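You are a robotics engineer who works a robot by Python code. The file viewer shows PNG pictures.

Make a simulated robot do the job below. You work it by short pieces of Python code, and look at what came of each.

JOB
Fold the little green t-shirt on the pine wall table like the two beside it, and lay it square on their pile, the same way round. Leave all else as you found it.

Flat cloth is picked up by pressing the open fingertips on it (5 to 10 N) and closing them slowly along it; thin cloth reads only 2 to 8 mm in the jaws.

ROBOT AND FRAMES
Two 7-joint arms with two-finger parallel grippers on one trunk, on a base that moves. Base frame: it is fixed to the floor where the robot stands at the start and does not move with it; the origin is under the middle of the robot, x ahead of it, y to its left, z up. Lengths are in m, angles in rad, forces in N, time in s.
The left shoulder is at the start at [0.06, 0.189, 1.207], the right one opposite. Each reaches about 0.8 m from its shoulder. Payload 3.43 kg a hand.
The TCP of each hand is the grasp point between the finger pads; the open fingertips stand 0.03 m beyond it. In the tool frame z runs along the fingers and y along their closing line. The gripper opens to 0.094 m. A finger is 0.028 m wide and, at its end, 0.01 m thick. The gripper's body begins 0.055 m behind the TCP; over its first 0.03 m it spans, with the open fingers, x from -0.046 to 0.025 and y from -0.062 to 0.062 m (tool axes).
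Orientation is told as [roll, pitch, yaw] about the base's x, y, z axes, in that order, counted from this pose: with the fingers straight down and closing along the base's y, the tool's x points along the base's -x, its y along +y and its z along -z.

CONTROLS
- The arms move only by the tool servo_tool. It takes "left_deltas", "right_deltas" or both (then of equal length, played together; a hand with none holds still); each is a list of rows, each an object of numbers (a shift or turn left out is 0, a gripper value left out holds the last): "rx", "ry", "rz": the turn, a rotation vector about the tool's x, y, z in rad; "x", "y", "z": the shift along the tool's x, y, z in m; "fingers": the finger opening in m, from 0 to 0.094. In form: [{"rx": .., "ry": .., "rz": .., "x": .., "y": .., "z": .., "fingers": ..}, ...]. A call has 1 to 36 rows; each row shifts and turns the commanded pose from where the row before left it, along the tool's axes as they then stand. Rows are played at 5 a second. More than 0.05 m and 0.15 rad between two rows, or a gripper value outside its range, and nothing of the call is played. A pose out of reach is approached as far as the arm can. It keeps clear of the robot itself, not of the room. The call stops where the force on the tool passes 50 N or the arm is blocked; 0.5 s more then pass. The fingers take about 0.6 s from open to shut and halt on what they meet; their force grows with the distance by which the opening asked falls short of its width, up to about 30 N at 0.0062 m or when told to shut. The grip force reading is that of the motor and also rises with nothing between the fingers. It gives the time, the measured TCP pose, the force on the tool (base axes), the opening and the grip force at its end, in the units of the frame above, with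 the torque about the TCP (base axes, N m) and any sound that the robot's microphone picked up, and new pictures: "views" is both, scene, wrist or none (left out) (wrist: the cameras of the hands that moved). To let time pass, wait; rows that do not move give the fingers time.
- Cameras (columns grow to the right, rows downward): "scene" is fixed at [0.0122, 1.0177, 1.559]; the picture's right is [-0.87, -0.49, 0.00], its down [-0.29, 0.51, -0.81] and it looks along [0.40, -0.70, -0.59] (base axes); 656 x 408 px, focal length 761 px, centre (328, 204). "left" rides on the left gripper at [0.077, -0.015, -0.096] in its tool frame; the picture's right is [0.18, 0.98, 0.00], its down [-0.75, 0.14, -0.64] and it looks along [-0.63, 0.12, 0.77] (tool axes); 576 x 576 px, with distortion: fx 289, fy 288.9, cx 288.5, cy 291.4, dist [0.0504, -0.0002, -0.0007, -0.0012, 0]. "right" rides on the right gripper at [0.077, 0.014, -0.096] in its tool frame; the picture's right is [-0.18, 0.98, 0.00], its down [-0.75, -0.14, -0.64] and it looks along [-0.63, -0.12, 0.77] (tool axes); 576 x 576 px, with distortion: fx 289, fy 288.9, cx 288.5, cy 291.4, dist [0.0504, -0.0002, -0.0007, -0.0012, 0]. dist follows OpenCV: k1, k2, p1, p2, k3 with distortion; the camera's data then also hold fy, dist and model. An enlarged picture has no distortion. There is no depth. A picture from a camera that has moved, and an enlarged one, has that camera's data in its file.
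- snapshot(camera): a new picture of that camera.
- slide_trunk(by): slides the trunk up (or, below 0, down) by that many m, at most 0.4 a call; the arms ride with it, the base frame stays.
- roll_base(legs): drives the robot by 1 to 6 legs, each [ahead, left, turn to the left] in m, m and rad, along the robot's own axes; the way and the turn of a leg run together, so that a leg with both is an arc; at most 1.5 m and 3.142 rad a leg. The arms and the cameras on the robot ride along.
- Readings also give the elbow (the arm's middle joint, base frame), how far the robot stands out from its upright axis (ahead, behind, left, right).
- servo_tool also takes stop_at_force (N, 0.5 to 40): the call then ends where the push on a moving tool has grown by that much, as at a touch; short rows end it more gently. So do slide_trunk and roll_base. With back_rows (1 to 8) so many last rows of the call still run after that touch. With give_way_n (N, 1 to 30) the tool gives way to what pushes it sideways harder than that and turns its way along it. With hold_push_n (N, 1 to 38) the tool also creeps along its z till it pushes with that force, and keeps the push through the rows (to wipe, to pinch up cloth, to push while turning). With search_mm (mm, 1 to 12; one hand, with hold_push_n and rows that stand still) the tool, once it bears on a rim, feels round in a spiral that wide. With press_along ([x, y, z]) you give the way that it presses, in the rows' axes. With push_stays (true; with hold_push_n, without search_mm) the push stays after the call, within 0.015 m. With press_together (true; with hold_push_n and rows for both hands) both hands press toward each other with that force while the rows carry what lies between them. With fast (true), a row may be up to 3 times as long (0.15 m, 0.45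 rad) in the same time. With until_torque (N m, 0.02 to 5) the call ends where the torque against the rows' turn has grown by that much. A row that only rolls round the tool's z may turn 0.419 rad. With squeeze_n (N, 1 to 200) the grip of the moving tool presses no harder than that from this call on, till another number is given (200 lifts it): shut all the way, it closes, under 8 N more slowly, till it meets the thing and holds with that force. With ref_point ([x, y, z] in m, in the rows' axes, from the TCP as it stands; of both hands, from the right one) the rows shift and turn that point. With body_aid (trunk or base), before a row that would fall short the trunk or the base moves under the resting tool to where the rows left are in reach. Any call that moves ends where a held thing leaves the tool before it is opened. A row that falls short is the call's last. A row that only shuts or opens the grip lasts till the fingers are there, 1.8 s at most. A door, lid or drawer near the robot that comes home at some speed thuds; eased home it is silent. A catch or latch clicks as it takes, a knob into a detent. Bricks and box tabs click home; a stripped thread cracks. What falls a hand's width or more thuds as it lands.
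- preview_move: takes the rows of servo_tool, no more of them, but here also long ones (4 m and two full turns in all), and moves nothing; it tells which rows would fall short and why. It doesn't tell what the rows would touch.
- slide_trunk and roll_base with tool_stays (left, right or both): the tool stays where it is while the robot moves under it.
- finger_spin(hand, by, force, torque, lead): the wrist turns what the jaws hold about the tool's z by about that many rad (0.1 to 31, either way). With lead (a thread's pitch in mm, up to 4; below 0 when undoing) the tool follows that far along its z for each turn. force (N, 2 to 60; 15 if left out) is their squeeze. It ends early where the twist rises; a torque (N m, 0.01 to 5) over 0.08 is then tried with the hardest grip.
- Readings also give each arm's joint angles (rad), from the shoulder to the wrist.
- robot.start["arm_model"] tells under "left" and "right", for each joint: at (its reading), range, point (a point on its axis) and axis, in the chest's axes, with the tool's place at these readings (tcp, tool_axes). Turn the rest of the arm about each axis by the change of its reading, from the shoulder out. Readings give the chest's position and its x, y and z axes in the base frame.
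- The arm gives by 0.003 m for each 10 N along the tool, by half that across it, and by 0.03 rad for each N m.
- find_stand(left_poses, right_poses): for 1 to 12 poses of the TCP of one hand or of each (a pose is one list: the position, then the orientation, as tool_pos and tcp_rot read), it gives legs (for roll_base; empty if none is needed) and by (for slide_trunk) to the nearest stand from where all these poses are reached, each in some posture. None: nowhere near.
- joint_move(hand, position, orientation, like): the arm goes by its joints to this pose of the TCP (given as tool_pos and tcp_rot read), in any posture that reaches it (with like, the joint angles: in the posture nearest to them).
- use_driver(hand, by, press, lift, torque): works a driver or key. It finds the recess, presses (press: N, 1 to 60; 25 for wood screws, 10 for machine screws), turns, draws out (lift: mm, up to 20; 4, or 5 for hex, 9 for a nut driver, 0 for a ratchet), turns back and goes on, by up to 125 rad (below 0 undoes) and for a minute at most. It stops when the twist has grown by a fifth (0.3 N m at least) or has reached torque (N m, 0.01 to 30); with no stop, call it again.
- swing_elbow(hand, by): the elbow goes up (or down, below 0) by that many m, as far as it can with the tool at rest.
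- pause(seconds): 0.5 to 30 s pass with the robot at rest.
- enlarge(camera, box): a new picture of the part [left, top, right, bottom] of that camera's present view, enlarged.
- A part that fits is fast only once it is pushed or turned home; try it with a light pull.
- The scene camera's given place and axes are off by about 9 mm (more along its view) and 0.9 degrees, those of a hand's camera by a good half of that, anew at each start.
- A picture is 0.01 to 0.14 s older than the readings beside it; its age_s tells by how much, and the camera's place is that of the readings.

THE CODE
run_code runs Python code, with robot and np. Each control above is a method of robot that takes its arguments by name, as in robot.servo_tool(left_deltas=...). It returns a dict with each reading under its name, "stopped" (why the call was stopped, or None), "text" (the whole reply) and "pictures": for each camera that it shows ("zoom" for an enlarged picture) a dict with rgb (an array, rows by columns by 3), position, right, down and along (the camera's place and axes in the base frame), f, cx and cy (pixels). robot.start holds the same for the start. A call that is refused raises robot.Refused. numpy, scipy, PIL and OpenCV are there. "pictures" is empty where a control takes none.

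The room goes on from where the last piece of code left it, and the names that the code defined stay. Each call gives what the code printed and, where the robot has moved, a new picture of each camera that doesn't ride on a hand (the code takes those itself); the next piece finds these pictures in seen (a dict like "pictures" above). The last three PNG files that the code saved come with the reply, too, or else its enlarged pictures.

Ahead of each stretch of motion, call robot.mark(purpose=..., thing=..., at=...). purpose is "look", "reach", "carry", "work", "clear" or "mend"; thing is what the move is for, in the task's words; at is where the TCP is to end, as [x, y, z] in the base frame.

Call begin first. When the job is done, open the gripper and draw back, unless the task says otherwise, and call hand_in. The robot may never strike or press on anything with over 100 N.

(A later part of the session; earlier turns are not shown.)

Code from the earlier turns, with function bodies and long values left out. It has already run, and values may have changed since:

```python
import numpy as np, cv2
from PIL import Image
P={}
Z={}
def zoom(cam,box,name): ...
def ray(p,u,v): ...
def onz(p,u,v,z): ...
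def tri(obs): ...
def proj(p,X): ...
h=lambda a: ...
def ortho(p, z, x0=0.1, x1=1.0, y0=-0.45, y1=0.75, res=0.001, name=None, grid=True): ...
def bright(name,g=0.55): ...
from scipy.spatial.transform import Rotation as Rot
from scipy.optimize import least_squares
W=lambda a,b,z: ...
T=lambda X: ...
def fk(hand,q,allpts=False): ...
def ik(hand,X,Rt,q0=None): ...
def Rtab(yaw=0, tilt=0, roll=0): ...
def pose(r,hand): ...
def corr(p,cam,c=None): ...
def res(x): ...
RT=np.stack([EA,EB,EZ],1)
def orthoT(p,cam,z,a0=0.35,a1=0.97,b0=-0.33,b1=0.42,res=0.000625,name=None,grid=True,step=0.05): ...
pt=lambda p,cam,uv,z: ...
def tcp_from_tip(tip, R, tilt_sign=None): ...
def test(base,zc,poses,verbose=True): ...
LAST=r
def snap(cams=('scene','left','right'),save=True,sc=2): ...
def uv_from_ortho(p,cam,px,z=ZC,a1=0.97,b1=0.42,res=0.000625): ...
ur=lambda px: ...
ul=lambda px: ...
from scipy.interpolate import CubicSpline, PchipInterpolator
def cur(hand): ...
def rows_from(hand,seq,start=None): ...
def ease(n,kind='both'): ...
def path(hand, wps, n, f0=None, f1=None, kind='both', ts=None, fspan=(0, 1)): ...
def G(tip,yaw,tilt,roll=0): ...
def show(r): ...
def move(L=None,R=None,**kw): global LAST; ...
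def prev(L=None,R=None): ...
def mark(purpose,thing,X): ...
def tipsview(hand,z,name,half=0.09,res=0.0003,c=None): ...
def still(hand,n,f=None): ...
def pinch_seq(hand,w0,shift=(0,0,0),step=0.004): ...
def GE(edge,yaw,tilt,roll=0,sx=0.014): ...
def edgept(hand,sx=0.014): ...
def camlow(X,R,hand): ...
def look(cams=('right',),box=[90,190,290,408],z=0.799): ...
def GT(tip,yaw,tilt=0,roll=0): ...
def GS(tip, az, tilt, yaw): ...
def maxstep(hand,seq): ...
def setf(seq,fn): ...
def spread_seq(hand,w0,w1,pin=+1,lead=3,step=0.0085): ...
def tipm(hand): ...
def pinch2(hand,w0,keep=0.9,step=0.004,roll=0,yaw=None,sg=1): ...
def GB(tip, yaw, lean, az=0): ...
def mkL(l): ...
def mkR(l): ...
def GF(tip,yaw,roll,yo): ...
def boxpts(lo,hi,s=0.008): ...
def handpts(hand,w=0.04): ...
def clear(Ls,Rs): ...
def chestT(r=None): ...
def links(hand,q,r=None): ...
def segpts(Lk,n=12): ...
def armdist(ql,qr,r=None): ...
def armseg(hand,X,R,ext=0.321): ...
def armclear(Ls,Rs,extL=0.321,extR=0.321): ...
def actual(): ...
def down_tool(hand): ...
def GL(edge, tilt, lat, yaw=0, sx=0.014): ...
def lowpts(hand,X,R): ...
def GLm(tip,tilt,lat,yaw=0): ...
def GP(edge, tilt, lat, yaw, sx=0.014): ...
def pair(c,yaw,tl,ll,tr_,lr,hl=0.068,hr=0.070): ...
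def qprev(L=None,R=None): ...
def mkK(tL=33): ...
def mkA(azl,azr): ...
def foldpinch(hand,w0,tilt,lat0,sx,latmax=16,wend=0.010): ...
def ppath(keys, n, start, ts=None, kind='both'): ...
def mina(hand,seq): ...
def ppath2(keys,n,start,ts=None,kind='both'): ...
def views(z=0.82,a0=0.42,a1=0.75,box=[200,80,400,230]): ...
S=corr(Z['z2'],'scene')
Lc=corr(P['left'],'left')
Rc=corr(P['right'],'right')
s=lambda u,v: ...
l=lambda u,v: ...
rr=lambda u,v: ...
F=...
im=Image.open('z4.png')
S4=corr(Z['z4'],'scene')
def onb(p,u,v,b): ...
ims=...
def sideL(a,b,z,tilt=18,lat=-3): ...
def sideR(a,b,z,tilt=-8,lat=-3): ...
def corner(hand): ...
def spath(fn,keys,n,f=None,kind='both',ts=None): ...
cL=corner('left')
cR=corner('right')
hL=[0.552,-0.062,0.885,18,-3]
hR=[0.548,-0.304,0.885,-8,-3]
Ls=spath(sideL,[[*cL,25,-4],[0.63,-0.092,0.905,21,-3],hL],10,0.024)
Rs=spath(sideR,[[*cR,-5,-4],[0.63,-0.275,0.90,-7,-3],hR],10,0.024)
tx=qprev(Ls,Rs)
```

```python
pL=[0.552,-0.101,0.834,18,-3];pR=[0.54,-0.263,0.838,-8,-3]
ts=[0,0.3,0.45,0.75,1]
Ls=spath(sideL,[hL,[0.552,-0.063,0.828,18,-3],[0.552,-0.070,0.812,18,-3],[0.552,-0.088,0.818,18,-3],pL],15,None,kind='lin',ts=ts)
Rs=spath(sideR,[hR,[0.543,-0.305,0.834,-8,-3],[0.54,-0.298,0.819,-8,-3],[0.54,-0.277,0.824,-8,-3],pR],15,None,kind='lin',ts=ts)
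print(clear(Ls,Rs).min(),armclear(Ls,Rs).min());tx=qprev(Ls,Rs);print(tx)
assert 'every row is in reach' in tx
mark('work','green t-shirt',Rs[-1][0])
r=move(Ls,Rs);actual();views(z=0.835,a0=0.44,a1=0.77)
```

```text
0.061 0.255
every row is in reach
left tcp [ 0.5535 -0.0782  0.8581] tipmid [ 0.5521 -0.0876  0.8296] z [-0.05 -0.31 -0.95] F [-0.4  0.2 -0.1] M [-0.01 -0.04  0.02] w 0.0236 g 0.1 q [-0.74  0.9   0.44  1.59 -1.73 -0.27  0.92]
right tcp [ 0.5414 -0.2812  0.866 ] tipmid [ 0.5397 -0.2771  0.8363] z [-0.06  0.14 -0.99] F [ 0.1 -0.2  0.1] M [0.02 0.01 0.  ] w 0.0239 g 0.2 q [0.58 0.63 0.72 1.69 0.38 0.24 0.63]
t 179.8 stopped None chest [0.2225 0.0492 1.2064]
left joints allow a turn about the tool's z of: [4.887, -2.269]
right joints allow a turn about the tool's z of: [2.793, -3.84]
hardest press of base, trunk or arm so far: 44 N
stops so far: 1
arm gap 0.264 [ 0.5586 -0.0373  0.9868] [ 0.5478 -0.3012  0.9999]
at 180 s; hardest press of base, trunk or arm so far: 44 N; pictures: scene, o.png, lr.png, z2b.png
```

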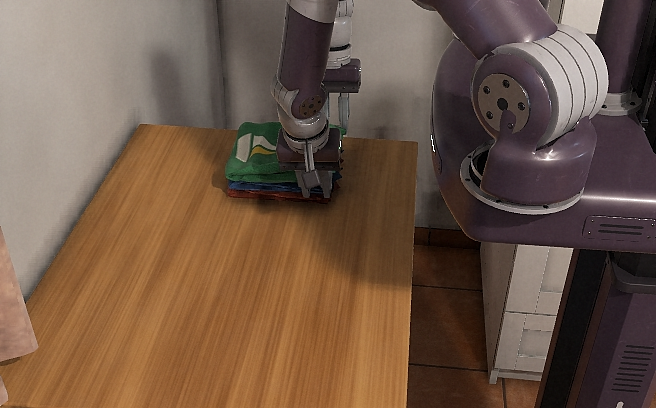

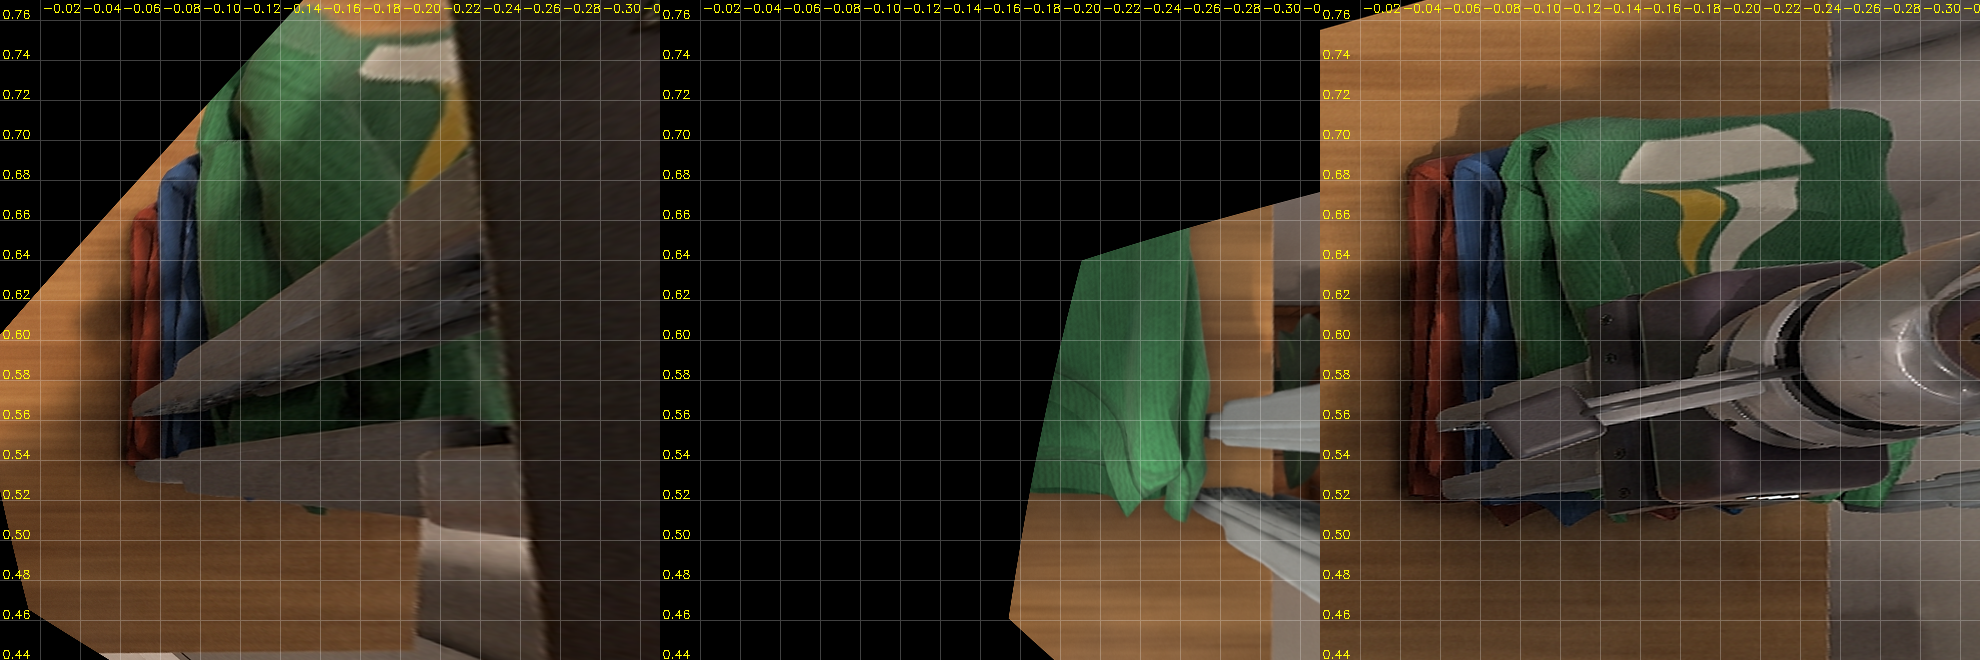

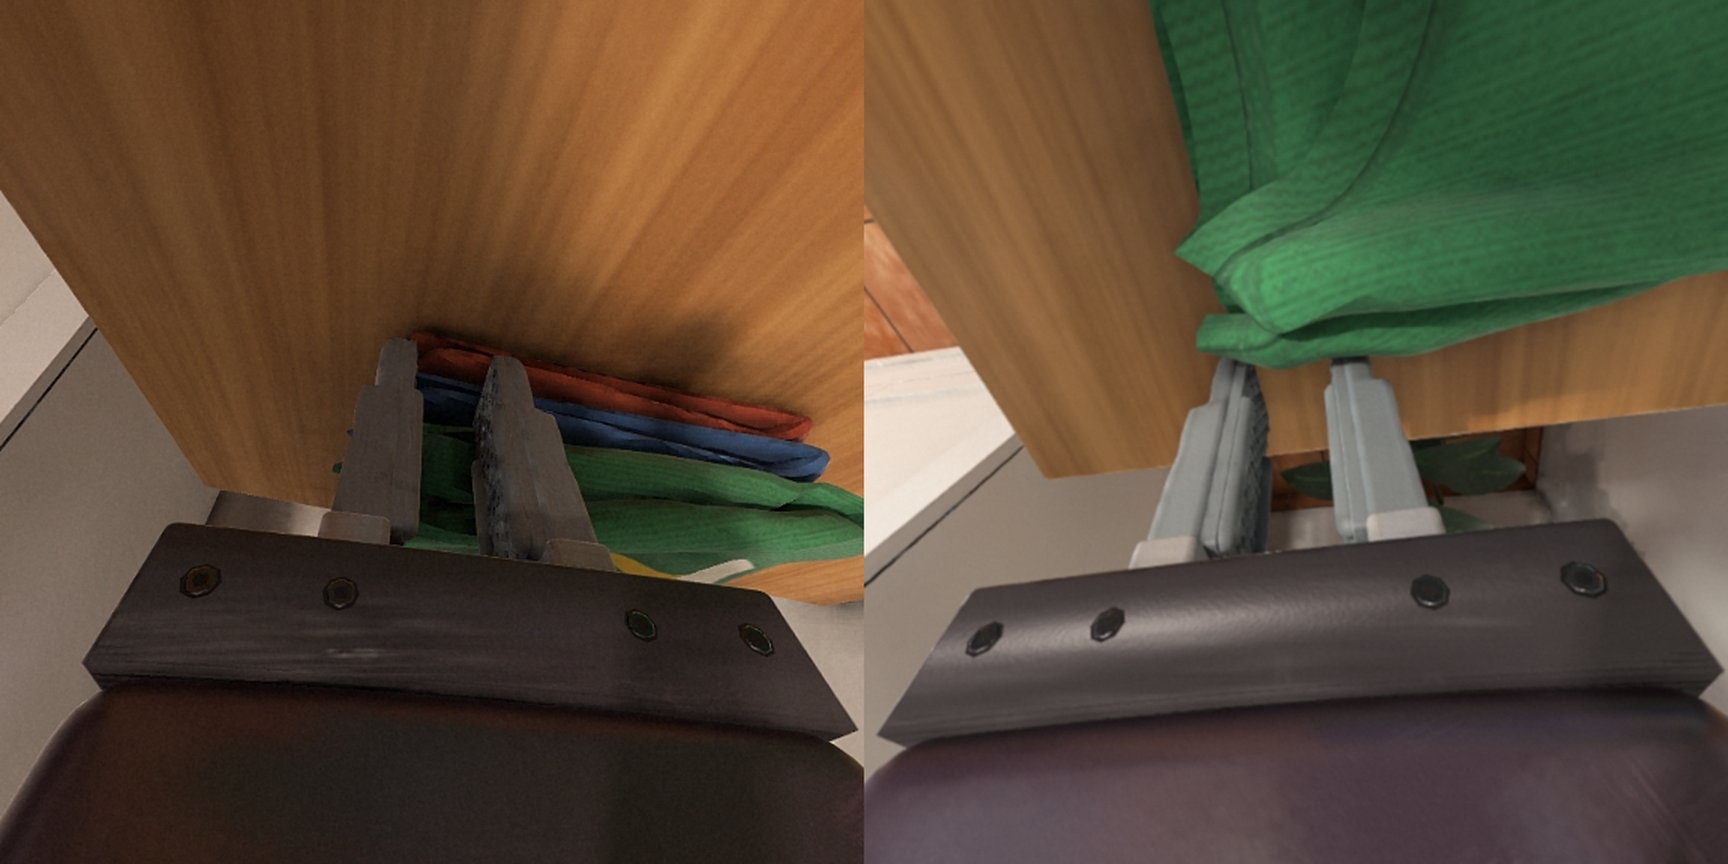

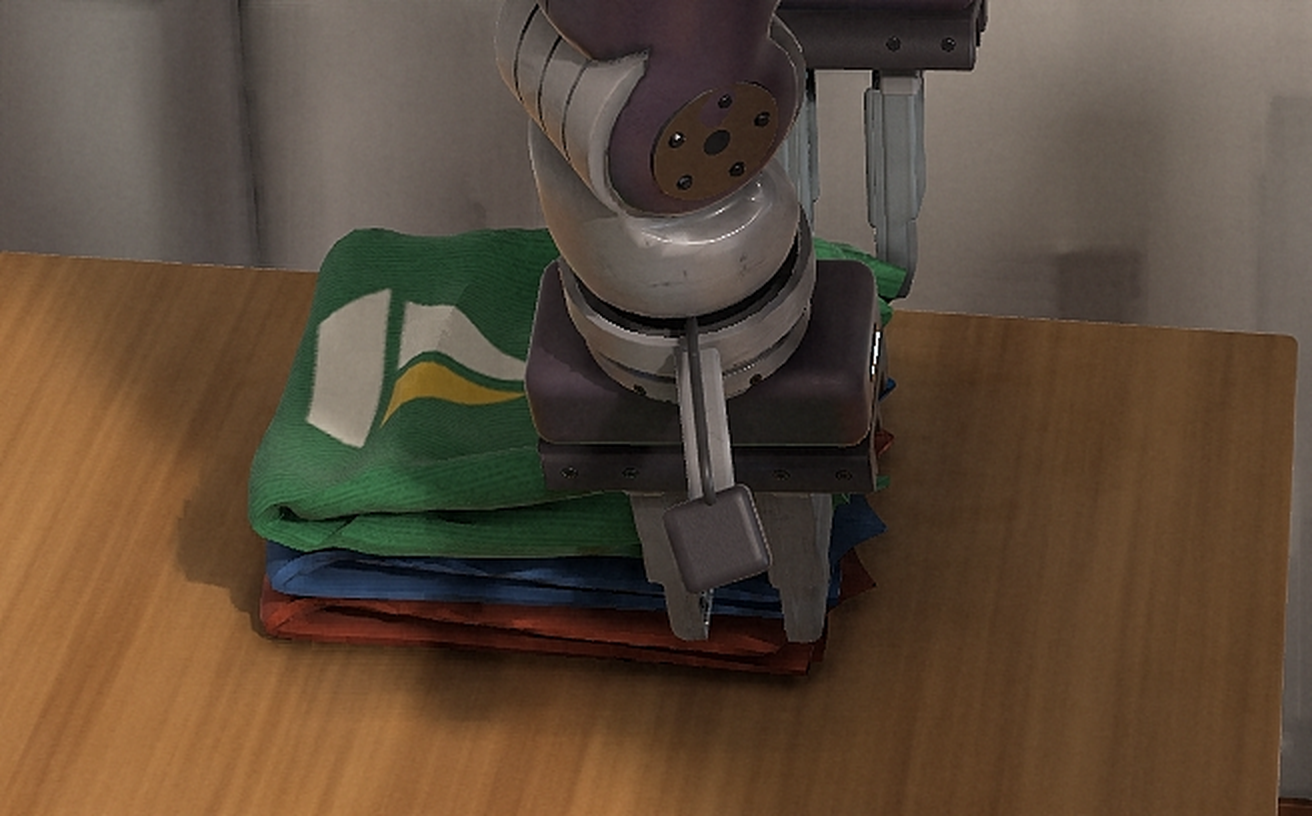

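```python
uL=[0.54,-0.02,0.99,18,-3];uR=[0.535,-0.305,0.99,-8,-3]
ts=[0,0.3,0.55,1]
Ls=spath(sideL,[pL,[0.552,-0.078,0.834,18,-3],[0.55,-0.055,0.872,18,-3],uL],14,None,kind='both',ts=ts)
Rs=spath(sideR,[pR,[0.54,-0.286,0.838,-8,-3],[0.539,-0.303,0.874,-8,-3],uR],14,None,kind='both',ts=ts)
fs=[None]*8+[0.035,0.047,0.059,0.07,0.08,0.08]
Ls=[(x,R_,f) for (x,R_,_),f in zip(Ls,fs)];Rs=[(x,R_,f) for (x,R_,_),f in zip(Rs,fs)]
print(clear(Ls,Rs).min(),armclear(Ls,Rs).min());tx=qprev(Ls,Rs);print(tx)
assert 'every row is in reach' in tx
mark('clear','green t-shirt',Rs[-1][0])
r=move(Ls,Rs);actual();views(z=0.84,a0=0.44,a1=0.77,box=[215,105,360,212])
```

```text
0.067 0.258
every row is in reach
left tcp [0.5413 0.0017 1.0146] tipmid [ 0.5398 -0.0075  0.9861] z [-0.05 -0.31 -0.95] F [-0.1  0.4 -0.1] M [-0.04 -0.    0.  ] w 0.0794 g 0.1 q [-0.58  0.49  0.15  2.15 -2.2  -0.36  1.26]
right tcp [ 0.5366 -0.3231  1.0173] tipmid [ 0.5351 -0.319   0.9876] z [-0.05  0.14 -0.99] F [ 0.   0.1 -0.2] M [-0.01  0.02  0.  ] w 0.0797 g 0.0 q [0.7  0.3  0.49 1.88 0.13 0.6  0.79]
t 183.1 stopped None chest [0.2218 0.0496 1.2063]
left joints allow a turn about the tool's z of: [4.712, -1.745]
right joints allow a turn about the tool's z of: [2.094, -3.665]
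hardest press of base, trunk or arm so far: 44 N
stops so far: 1
arm gap 0.32 [0.5017 0.093  1.3676] [ 0.3188 -0.1697  1.358 ]
at 183 s; hardest press of base, trunk or arm so far: 44 N; pictures: scene, o.png, lr.png, z2b.png
```

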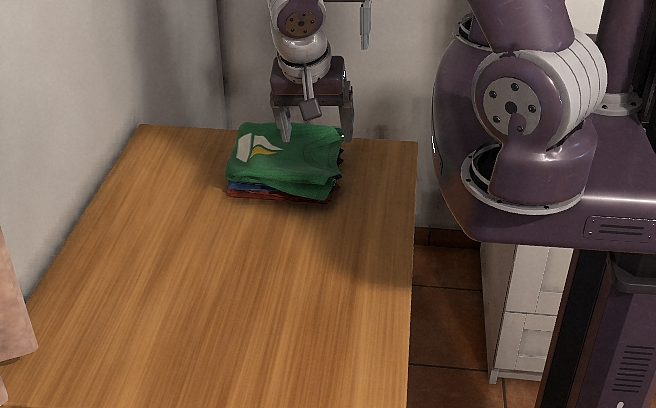

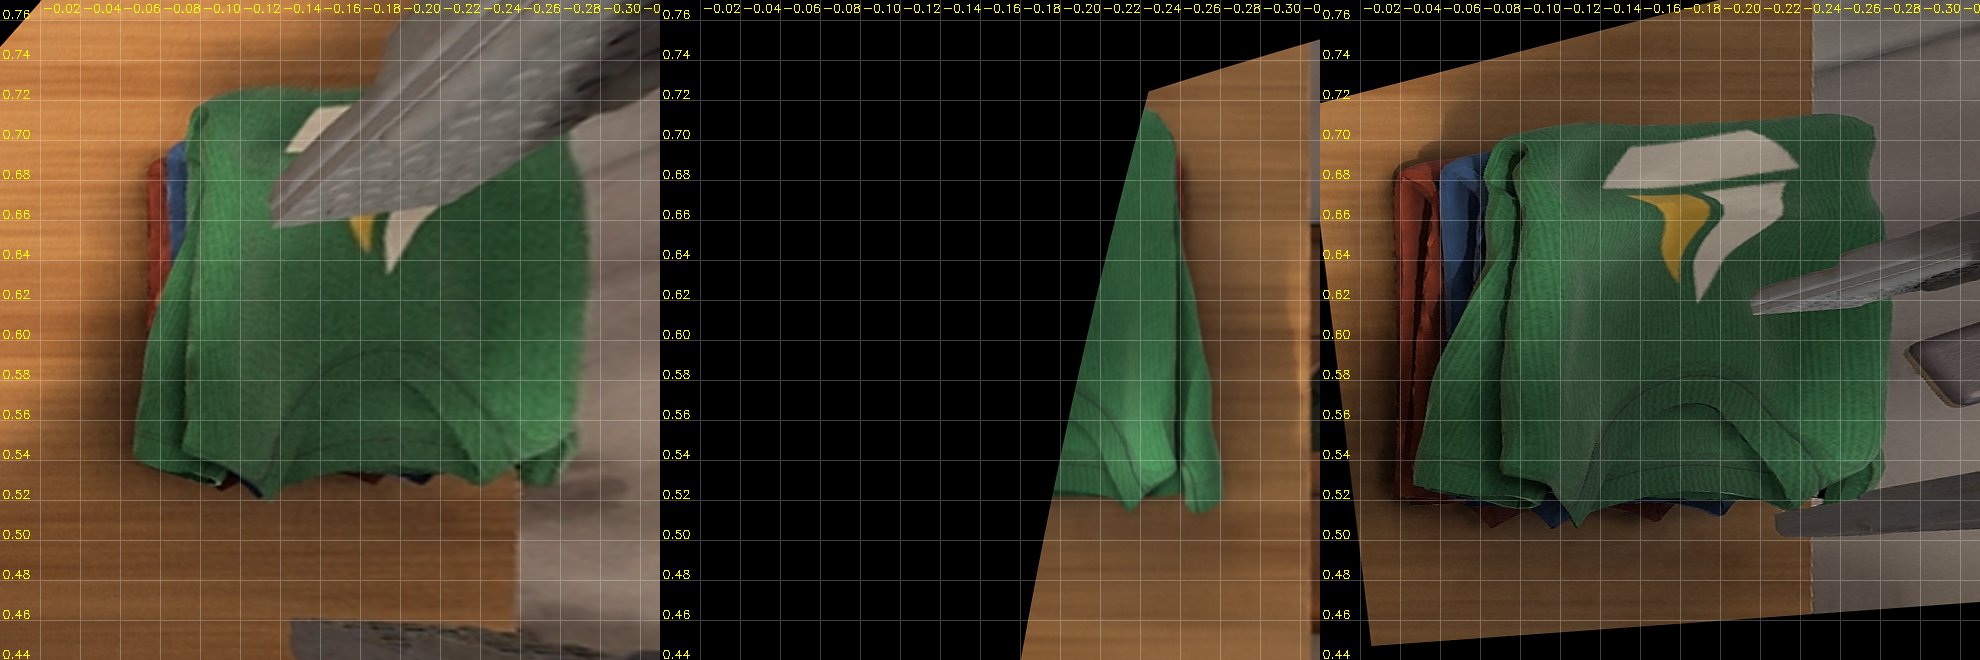

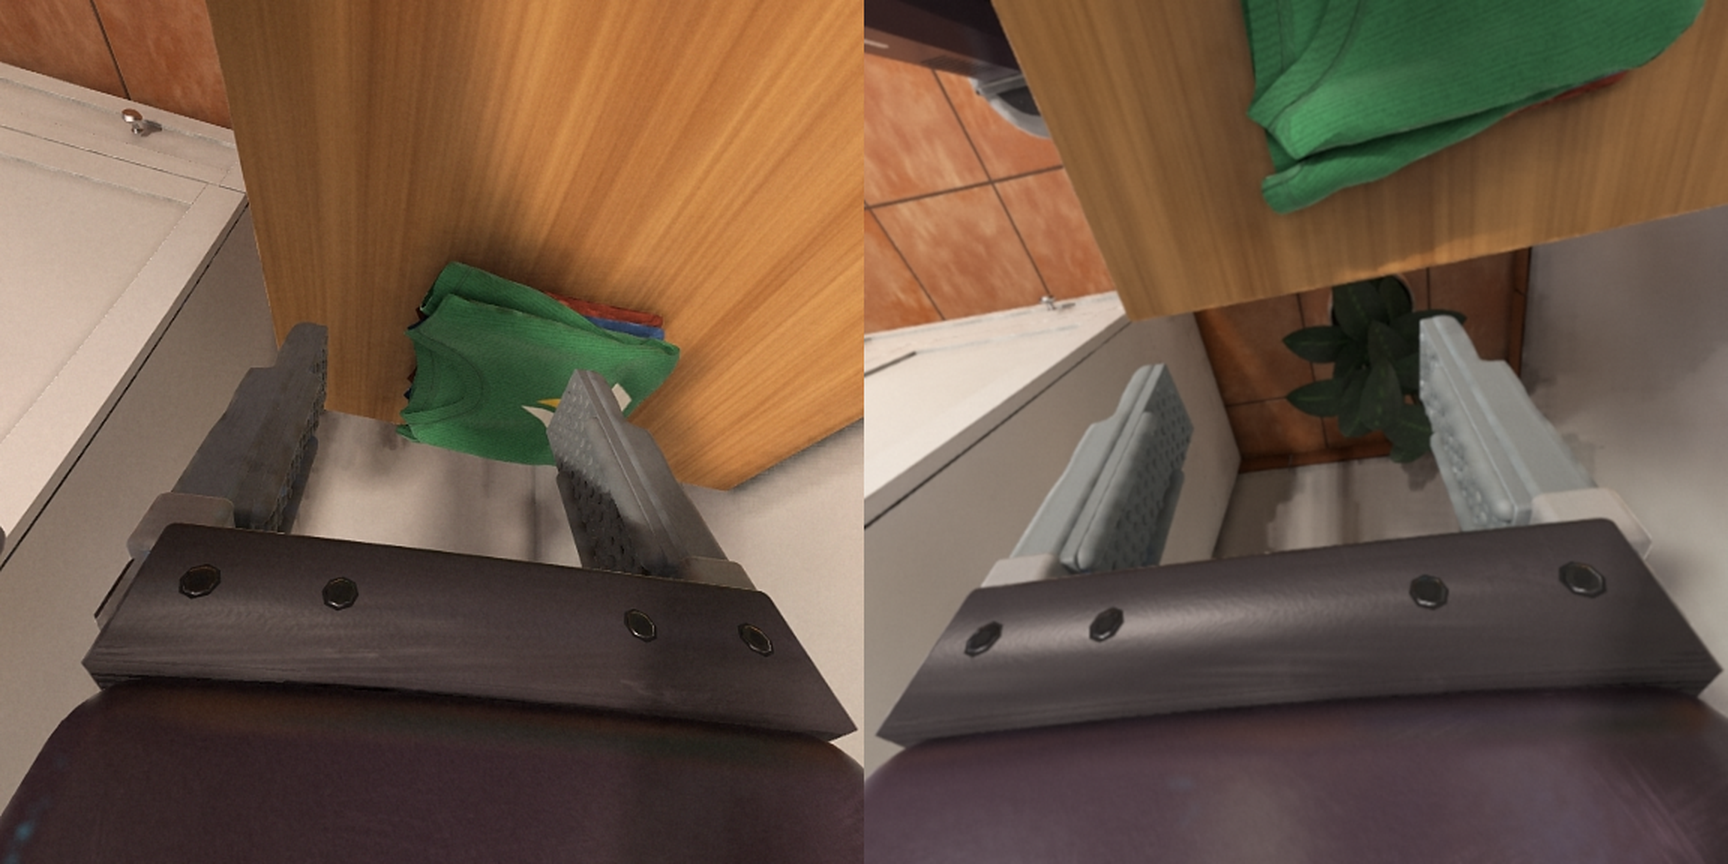

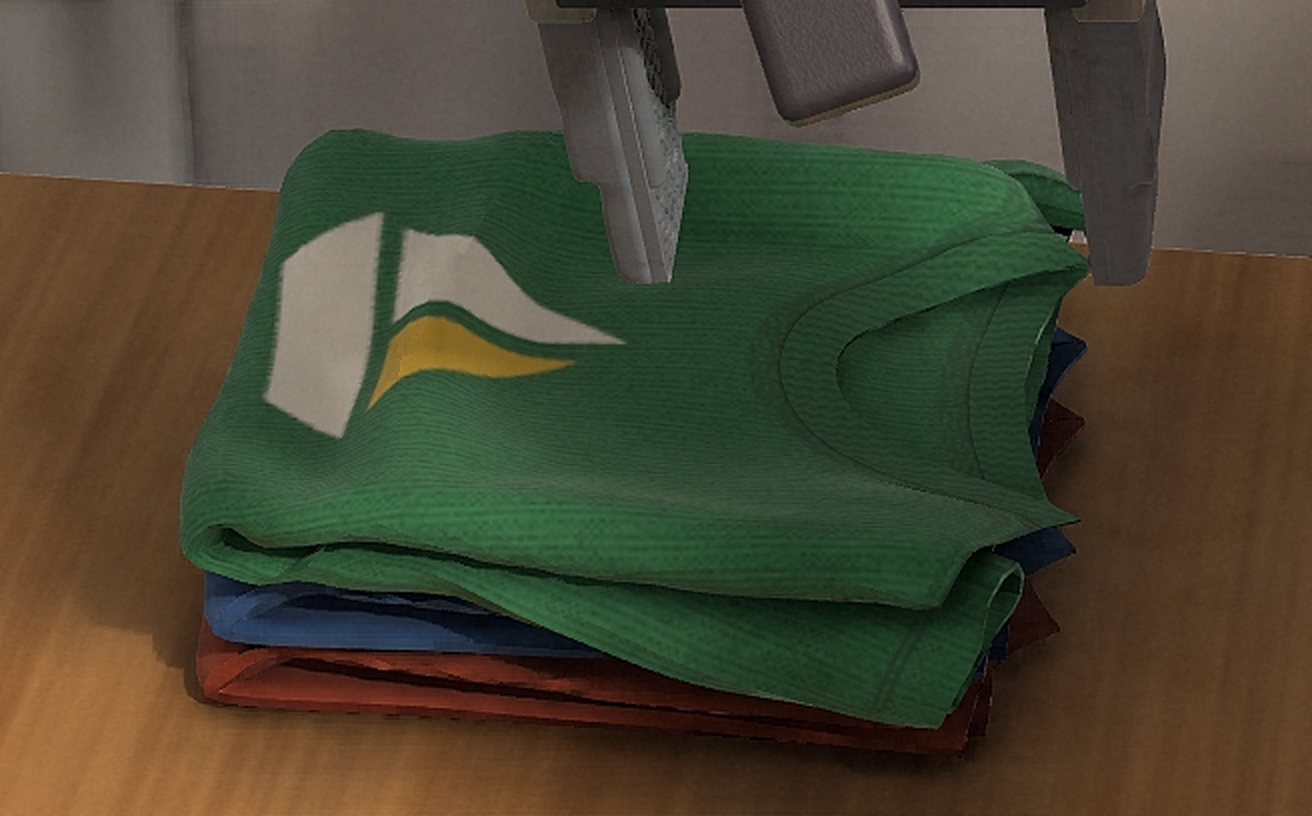

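```python
S=corr(Z['z2'],'scene');Lc=corr(P['left'],'left');Rc=corr(P['right'],'right')
F=dict(hemL=[s(940,727),l(452,262)],colL=[s(938,606),l(447,295)],tipL=[s(1080,521),l(407,332)],tipR=[s(1088,266),rr(1248,116)],hemR=[s(1090,205),rr(1275,210)],
 redfar=[s(205,700),l(660,315)],bluetip=[s(1075,551),l(414,331)],sail=[s(626,343),l(522,406)],foldL=[s(190,550),l(678,346)])
for k,o in F.items():
    X,e=tri(o);print(k,T(X).round(3),np.round(e,4))
for nm,uv in dict(hemL=(940,727),mid=(700,680),redfront=(965,752)).items():
    print(nm,[onb(S,uv[0]/2,uv[1]/2,b).round(3) for b in(-0.07,-0.08,-0.09,-0.10)])
print([onb(Lc,452/1.5,262/1.5,b).round(3) for b in(-0.07,-0.08,-0.09,-0.10)])
print([onb(Lc,660/1.5,315/1.5,b).round(3) for b in(-0.07,-0.08,-0.09,-0.10,-0.11)])
zoom('left',[255,150,465,330],'z1');zoom('right',[240,0,576,170],'z3')
im=Image.open('z1.png');im.resize((im.width*2,im.height*2),Image.LANCZOS).save('z1.png')
```

```text
hemL [ 0.539 -0.094  0.805] [0.0059 0.0059]
colL [ 0.54  -0.1    0.833] [0.0054 0.0054]
tipL [ 0.516 -0.168  0.809] [0.0063 0.0063]
tipR [ 0.515 -0.236  0.84 ] [0.0002 0.0002]
hemR [ 0.519 -0.28   0.83 ] [0.0006 0.0006]
redfar [ 0.704 -0.096  0.802] [0.0061 0.0061]
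bluetip [ 0.52  -0.186  0.788] [0.0077 0.0077]
sail [ 0.615 -0.149  0.871] [0.0063 0.0063]
foldL [ 0.698 -0.08   0.854] [0.0045 0.0045]
hemL [array([ 0.53 , -0.07 ,  0.823]), array([ 0.531, -0.08 ,  0.816]), array([ 0.533, -0.09 ,  0.808]), array([ 0.534, -0.1  ,  0.801])]
mid [array([ 0.582, -0.07 ,  0.831]), array([ 0.584, -0.08 ,  0.824]), array([ 0.586, -0.09 ,  0.816]), array([ 0.588, -0.1  ,  0.809])]
redfront [array([ 0.525, -0.07 ,  0.817]), array([ 0.526, -0.08 ,  0.809]), array([ 0.527, -0.09 ,  0.802]), array([ 0.528, -0.1  ,  0.795])]
[array([ 0.543, -0.07 ,  0.836]), array([ 0.544, -0.08 ,  0.822]), array([ 0.545, -0.09 ,  0.808]), array([ 0.546, -0.1  ,  0.794])]
[array([ 0.683, -0.07 ,  0.844]), array([ 0.692, -0.08 ,  0.831]), array([ 0.701, -0.09 ,  0.817]), array([ 0.71 , -0.1  ,  0.804]), array([ 0.719, -0.11 ,  0.79 ])]
z1 (576, 576, 3) {'position': array([0.4479, 0.3035, 1.0831]), 'right': array([ 0.8331,  0.5425, -0.1079]), 'down': array([ 0.3727, -0.4066,  0.8341]), 'along': array([ 0.4087, -0.7351, -0.5409]), 'f': 804.0, 'cx': 92.9, 'cy': 428.3, 'age_s': 0.045}
z3 (576, 576, 3) {'position': array([ 0.6137, -0.0223,  1.1214]), 'right': array([ 0.9749,  0.2096, -0.0761]), 'down': array([ 0.2169, -0.812 ,  0.5419]), 'along': array([ 0.0518, -0.5447, -0.837 ]), 'f': 517.4, 'cx': 85.7, 'cy': 501.1, 'age_s': 0.04}
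at 183 s; hardest press of base, trunk or arm so far: 44 N; pictures: z3.png, z1.png
```

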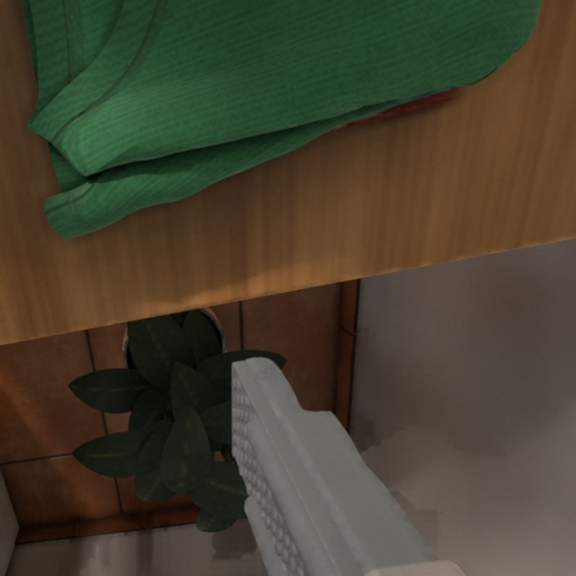

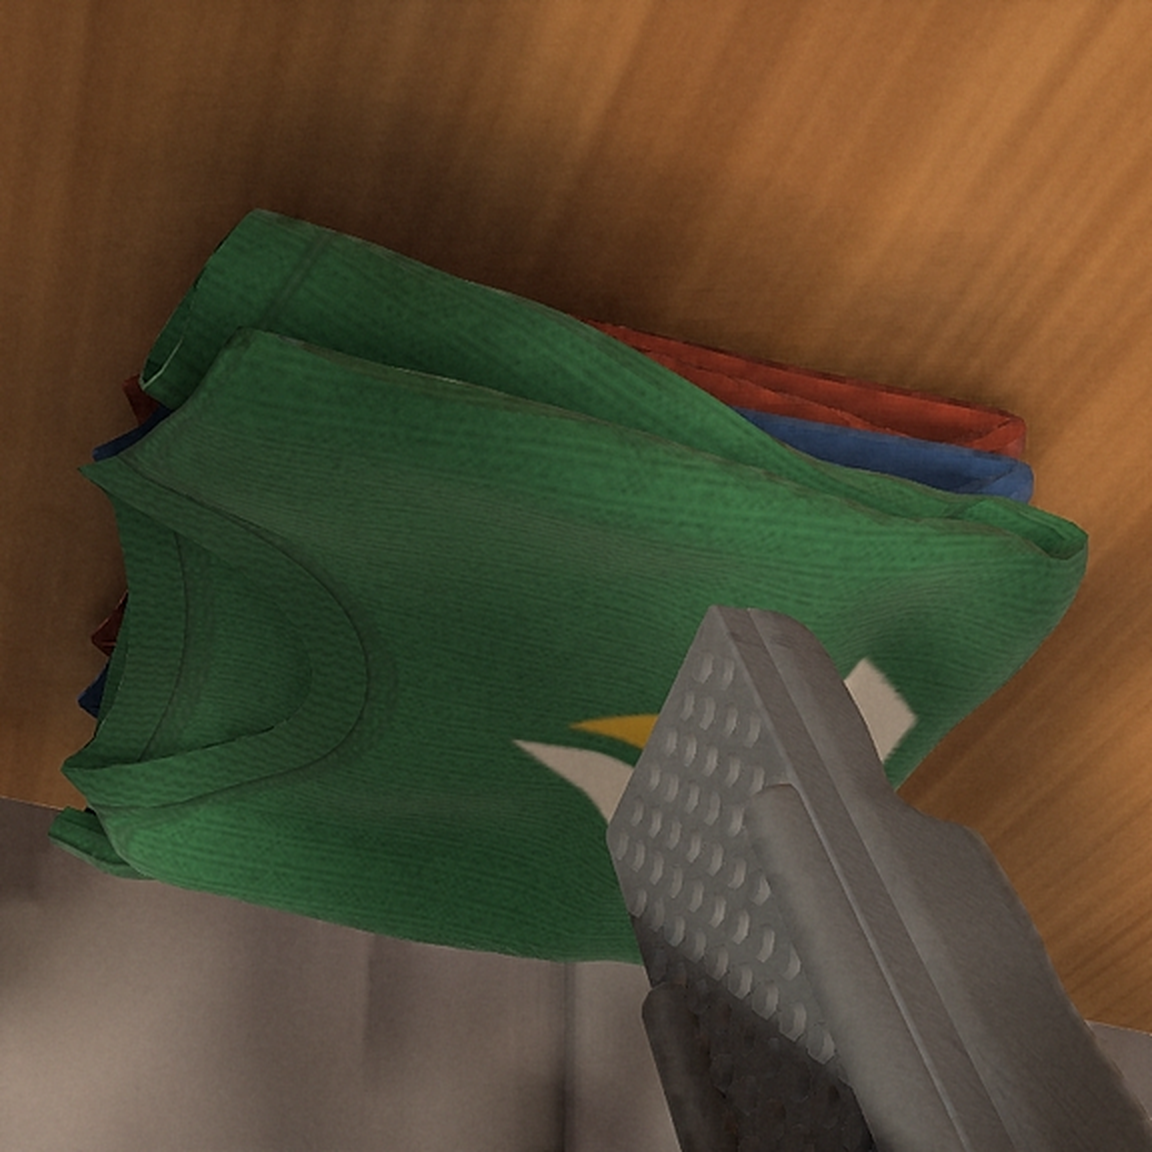

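```python
L1=corr(Z['z1'],'left')
pairs=dict(redL=((1058,630),(123,381)),blueL=((1075,551),(95,455)),greenL=((1080,521),(79,469)),blueR=((1087,347),(79,702)),redR=((1084,421),(92,638)),greenR=((1088,266),(63,769)),sail=((626,343),(513,741)),yel=((577,363),(570,727)),hullL=((342,437),(866,659)),hullL2=((264,399),(917,720)),colL=((938,606),(245,331)),hemL=((940,727),(258,210)),loop=((1015,568),(143,385)))
known=dict(greenR=0.840,blueR=0.820,blueL=0.820,sail=0.845,yel=0.845,redL=0.803,redR=0.803)
def adj(x):
    q=dict(L1);q['position']=np.array(L1['position'])+x[:3];Rr=Rot.from_rotvec(x[3:]).as_matrix()
    for k in('right','down','along'):q[k]=Rr@np.array(L1[k])
    return q
def resf(x):
    q=adj(x);o=[]
    for k,(a,b) in pairs.items():
        X,e=tri([(S,a[0]/2,a[1]/2),(q,b[0]/2,b[1]/2)]);o.append(e[0]/0.001)
        if k in known:o.append((X[2]-known[k])/0.004)
    return np.r_[o,x[:3]/0.006,x[3:]/0.015]
so=least_squares(resf,np.zeros(6)+1e-4);q=adj(so.x);print(so.x)
for k,(a,b) in pairs.items():
    X,e=tri([(S,a[0]/2,a[1]/2),(q,b[0]/2,b[1]/2)]);print(k,T(X).round(3),np.round(e[0],4))
for uv in[(600,320),(800,362),(1010,408)]:print('red edge',T(onz(q,uv[0]/2,uv[1]/2,0.798)).round(3))
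for uv in[(960,752),(600,728),(215,704)]:print('red edge scene',T(onz(S,uv[0]/2,uv[1]/2,0.796)).round(3))
```

```text
[-0.0062 -0.0012 -0.0008 -0.001   0.0208 -0.0072]
redL [ 0.512 -0.137  0.803] 0.0001
blueL [ 0.509 -0.144  0.821] 0.0003
greenL [ 0.507 -0.134  0.836] 0.0001
blueR [ 0.515 -0.234  0.818] 0.0002
redR [ 0.515 -0.228  0.801] 0.0003
greenR [ 0.515 -0.23   0.843] 0.0001
sail [ 0.617 -0.181  0.845] 0.0001
yel [ 0.627 -0.171  0.845] 0.0002
hullL [ 0.671 -0.123  0.852] 0.0001
hullL2 [ 0.693 -0.141  0.849] 0.0
colL [ 0.532 -0.083  0.846] 0.0003
hemL [ 0.531 -0.079  0.817] 0.0
loop [ 0.517 -0.099  0.846] 0.0003
red edge [ 0.606 -0.099  0.798]
red edge [ 0.649 -0.098  0.798]
red edge [ 0.695 -0.097  0.798]
red edge scene [ 0.529 -0.098  0.796]
red edge scene [ 0.61  -0.097  0.796]
red edge scene [ 0.698 -0.096  0.796]
at 183 s; hardest press of base, trunk or arm so far: 44 N; pictures: none, as the robot has not moved
```

```python
snap(('scene',),save=False)
a=robot.start['pictures']['scene']['rgb'];b=P['scene']['rgb']
Image.fromarray(np.vstack([a,b])).resize((1148,1428),Image.LANCZOS).save('cmp.png')
print(LAST['left_width'],LAST['right_width'],tipm('left').round(3),tipm('right').round(3))
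```

```text
0.0794 0.0797 [ 0.54  -0.007  0.986] [ 0.535 -0.319  0.988]
at 183 s; hardest press of base, trunk or arm so far: 44 N; pictures: cmp.png
```

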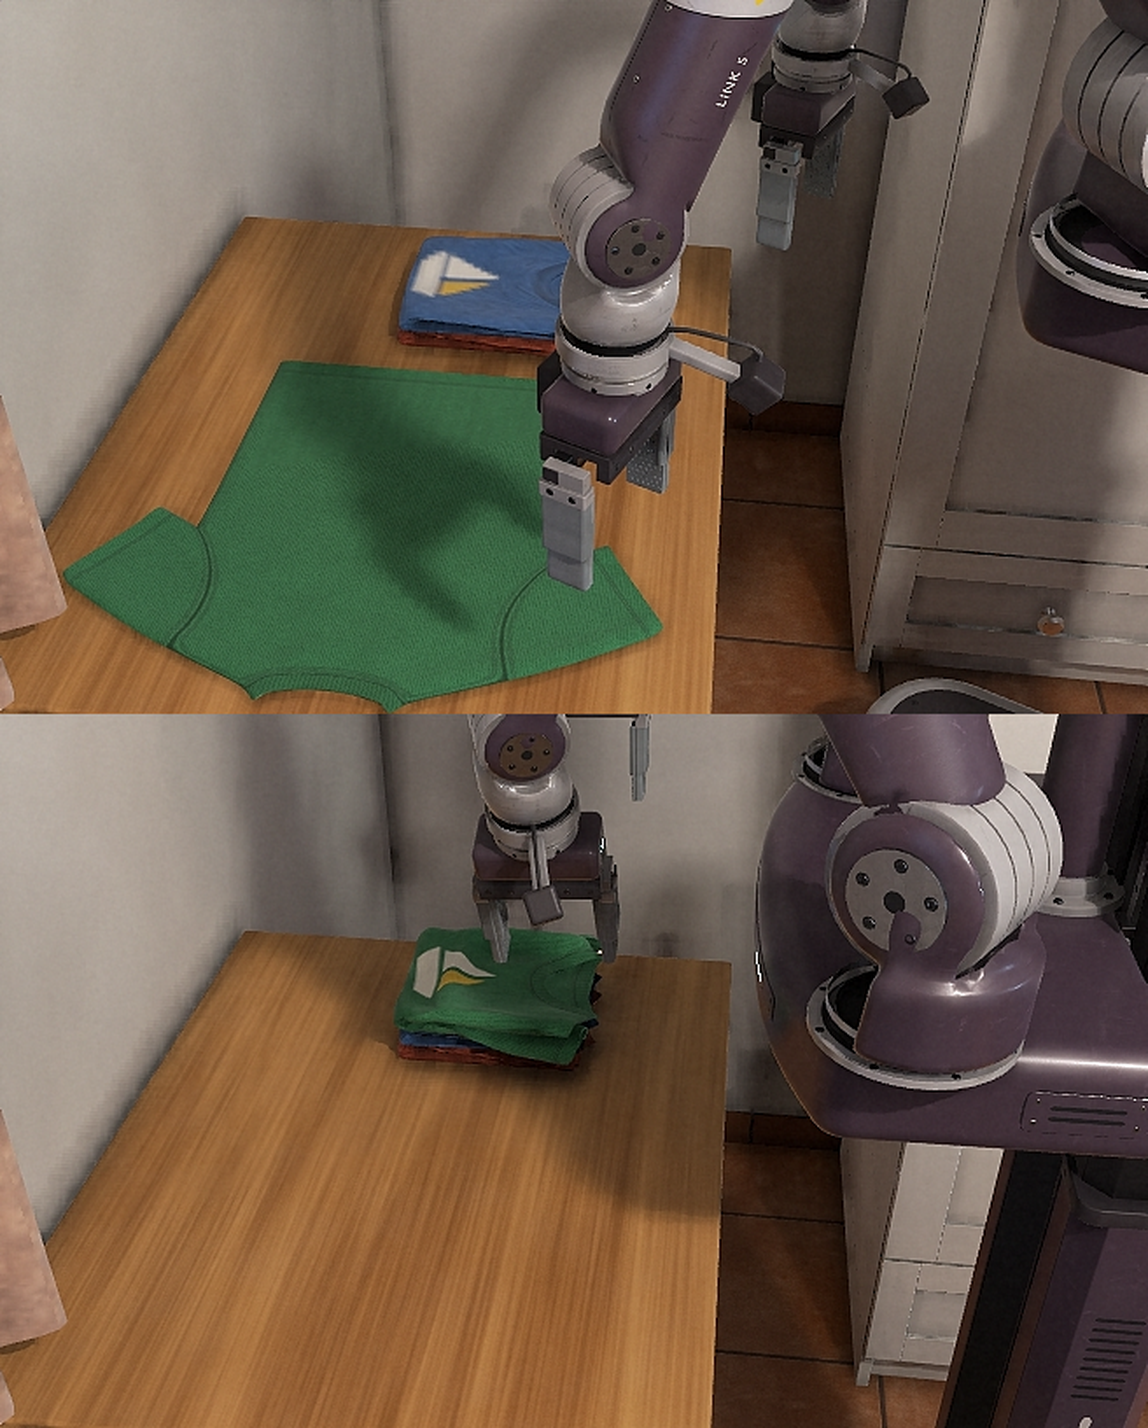

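Request:
hand_in()

```text
Handed in.
```

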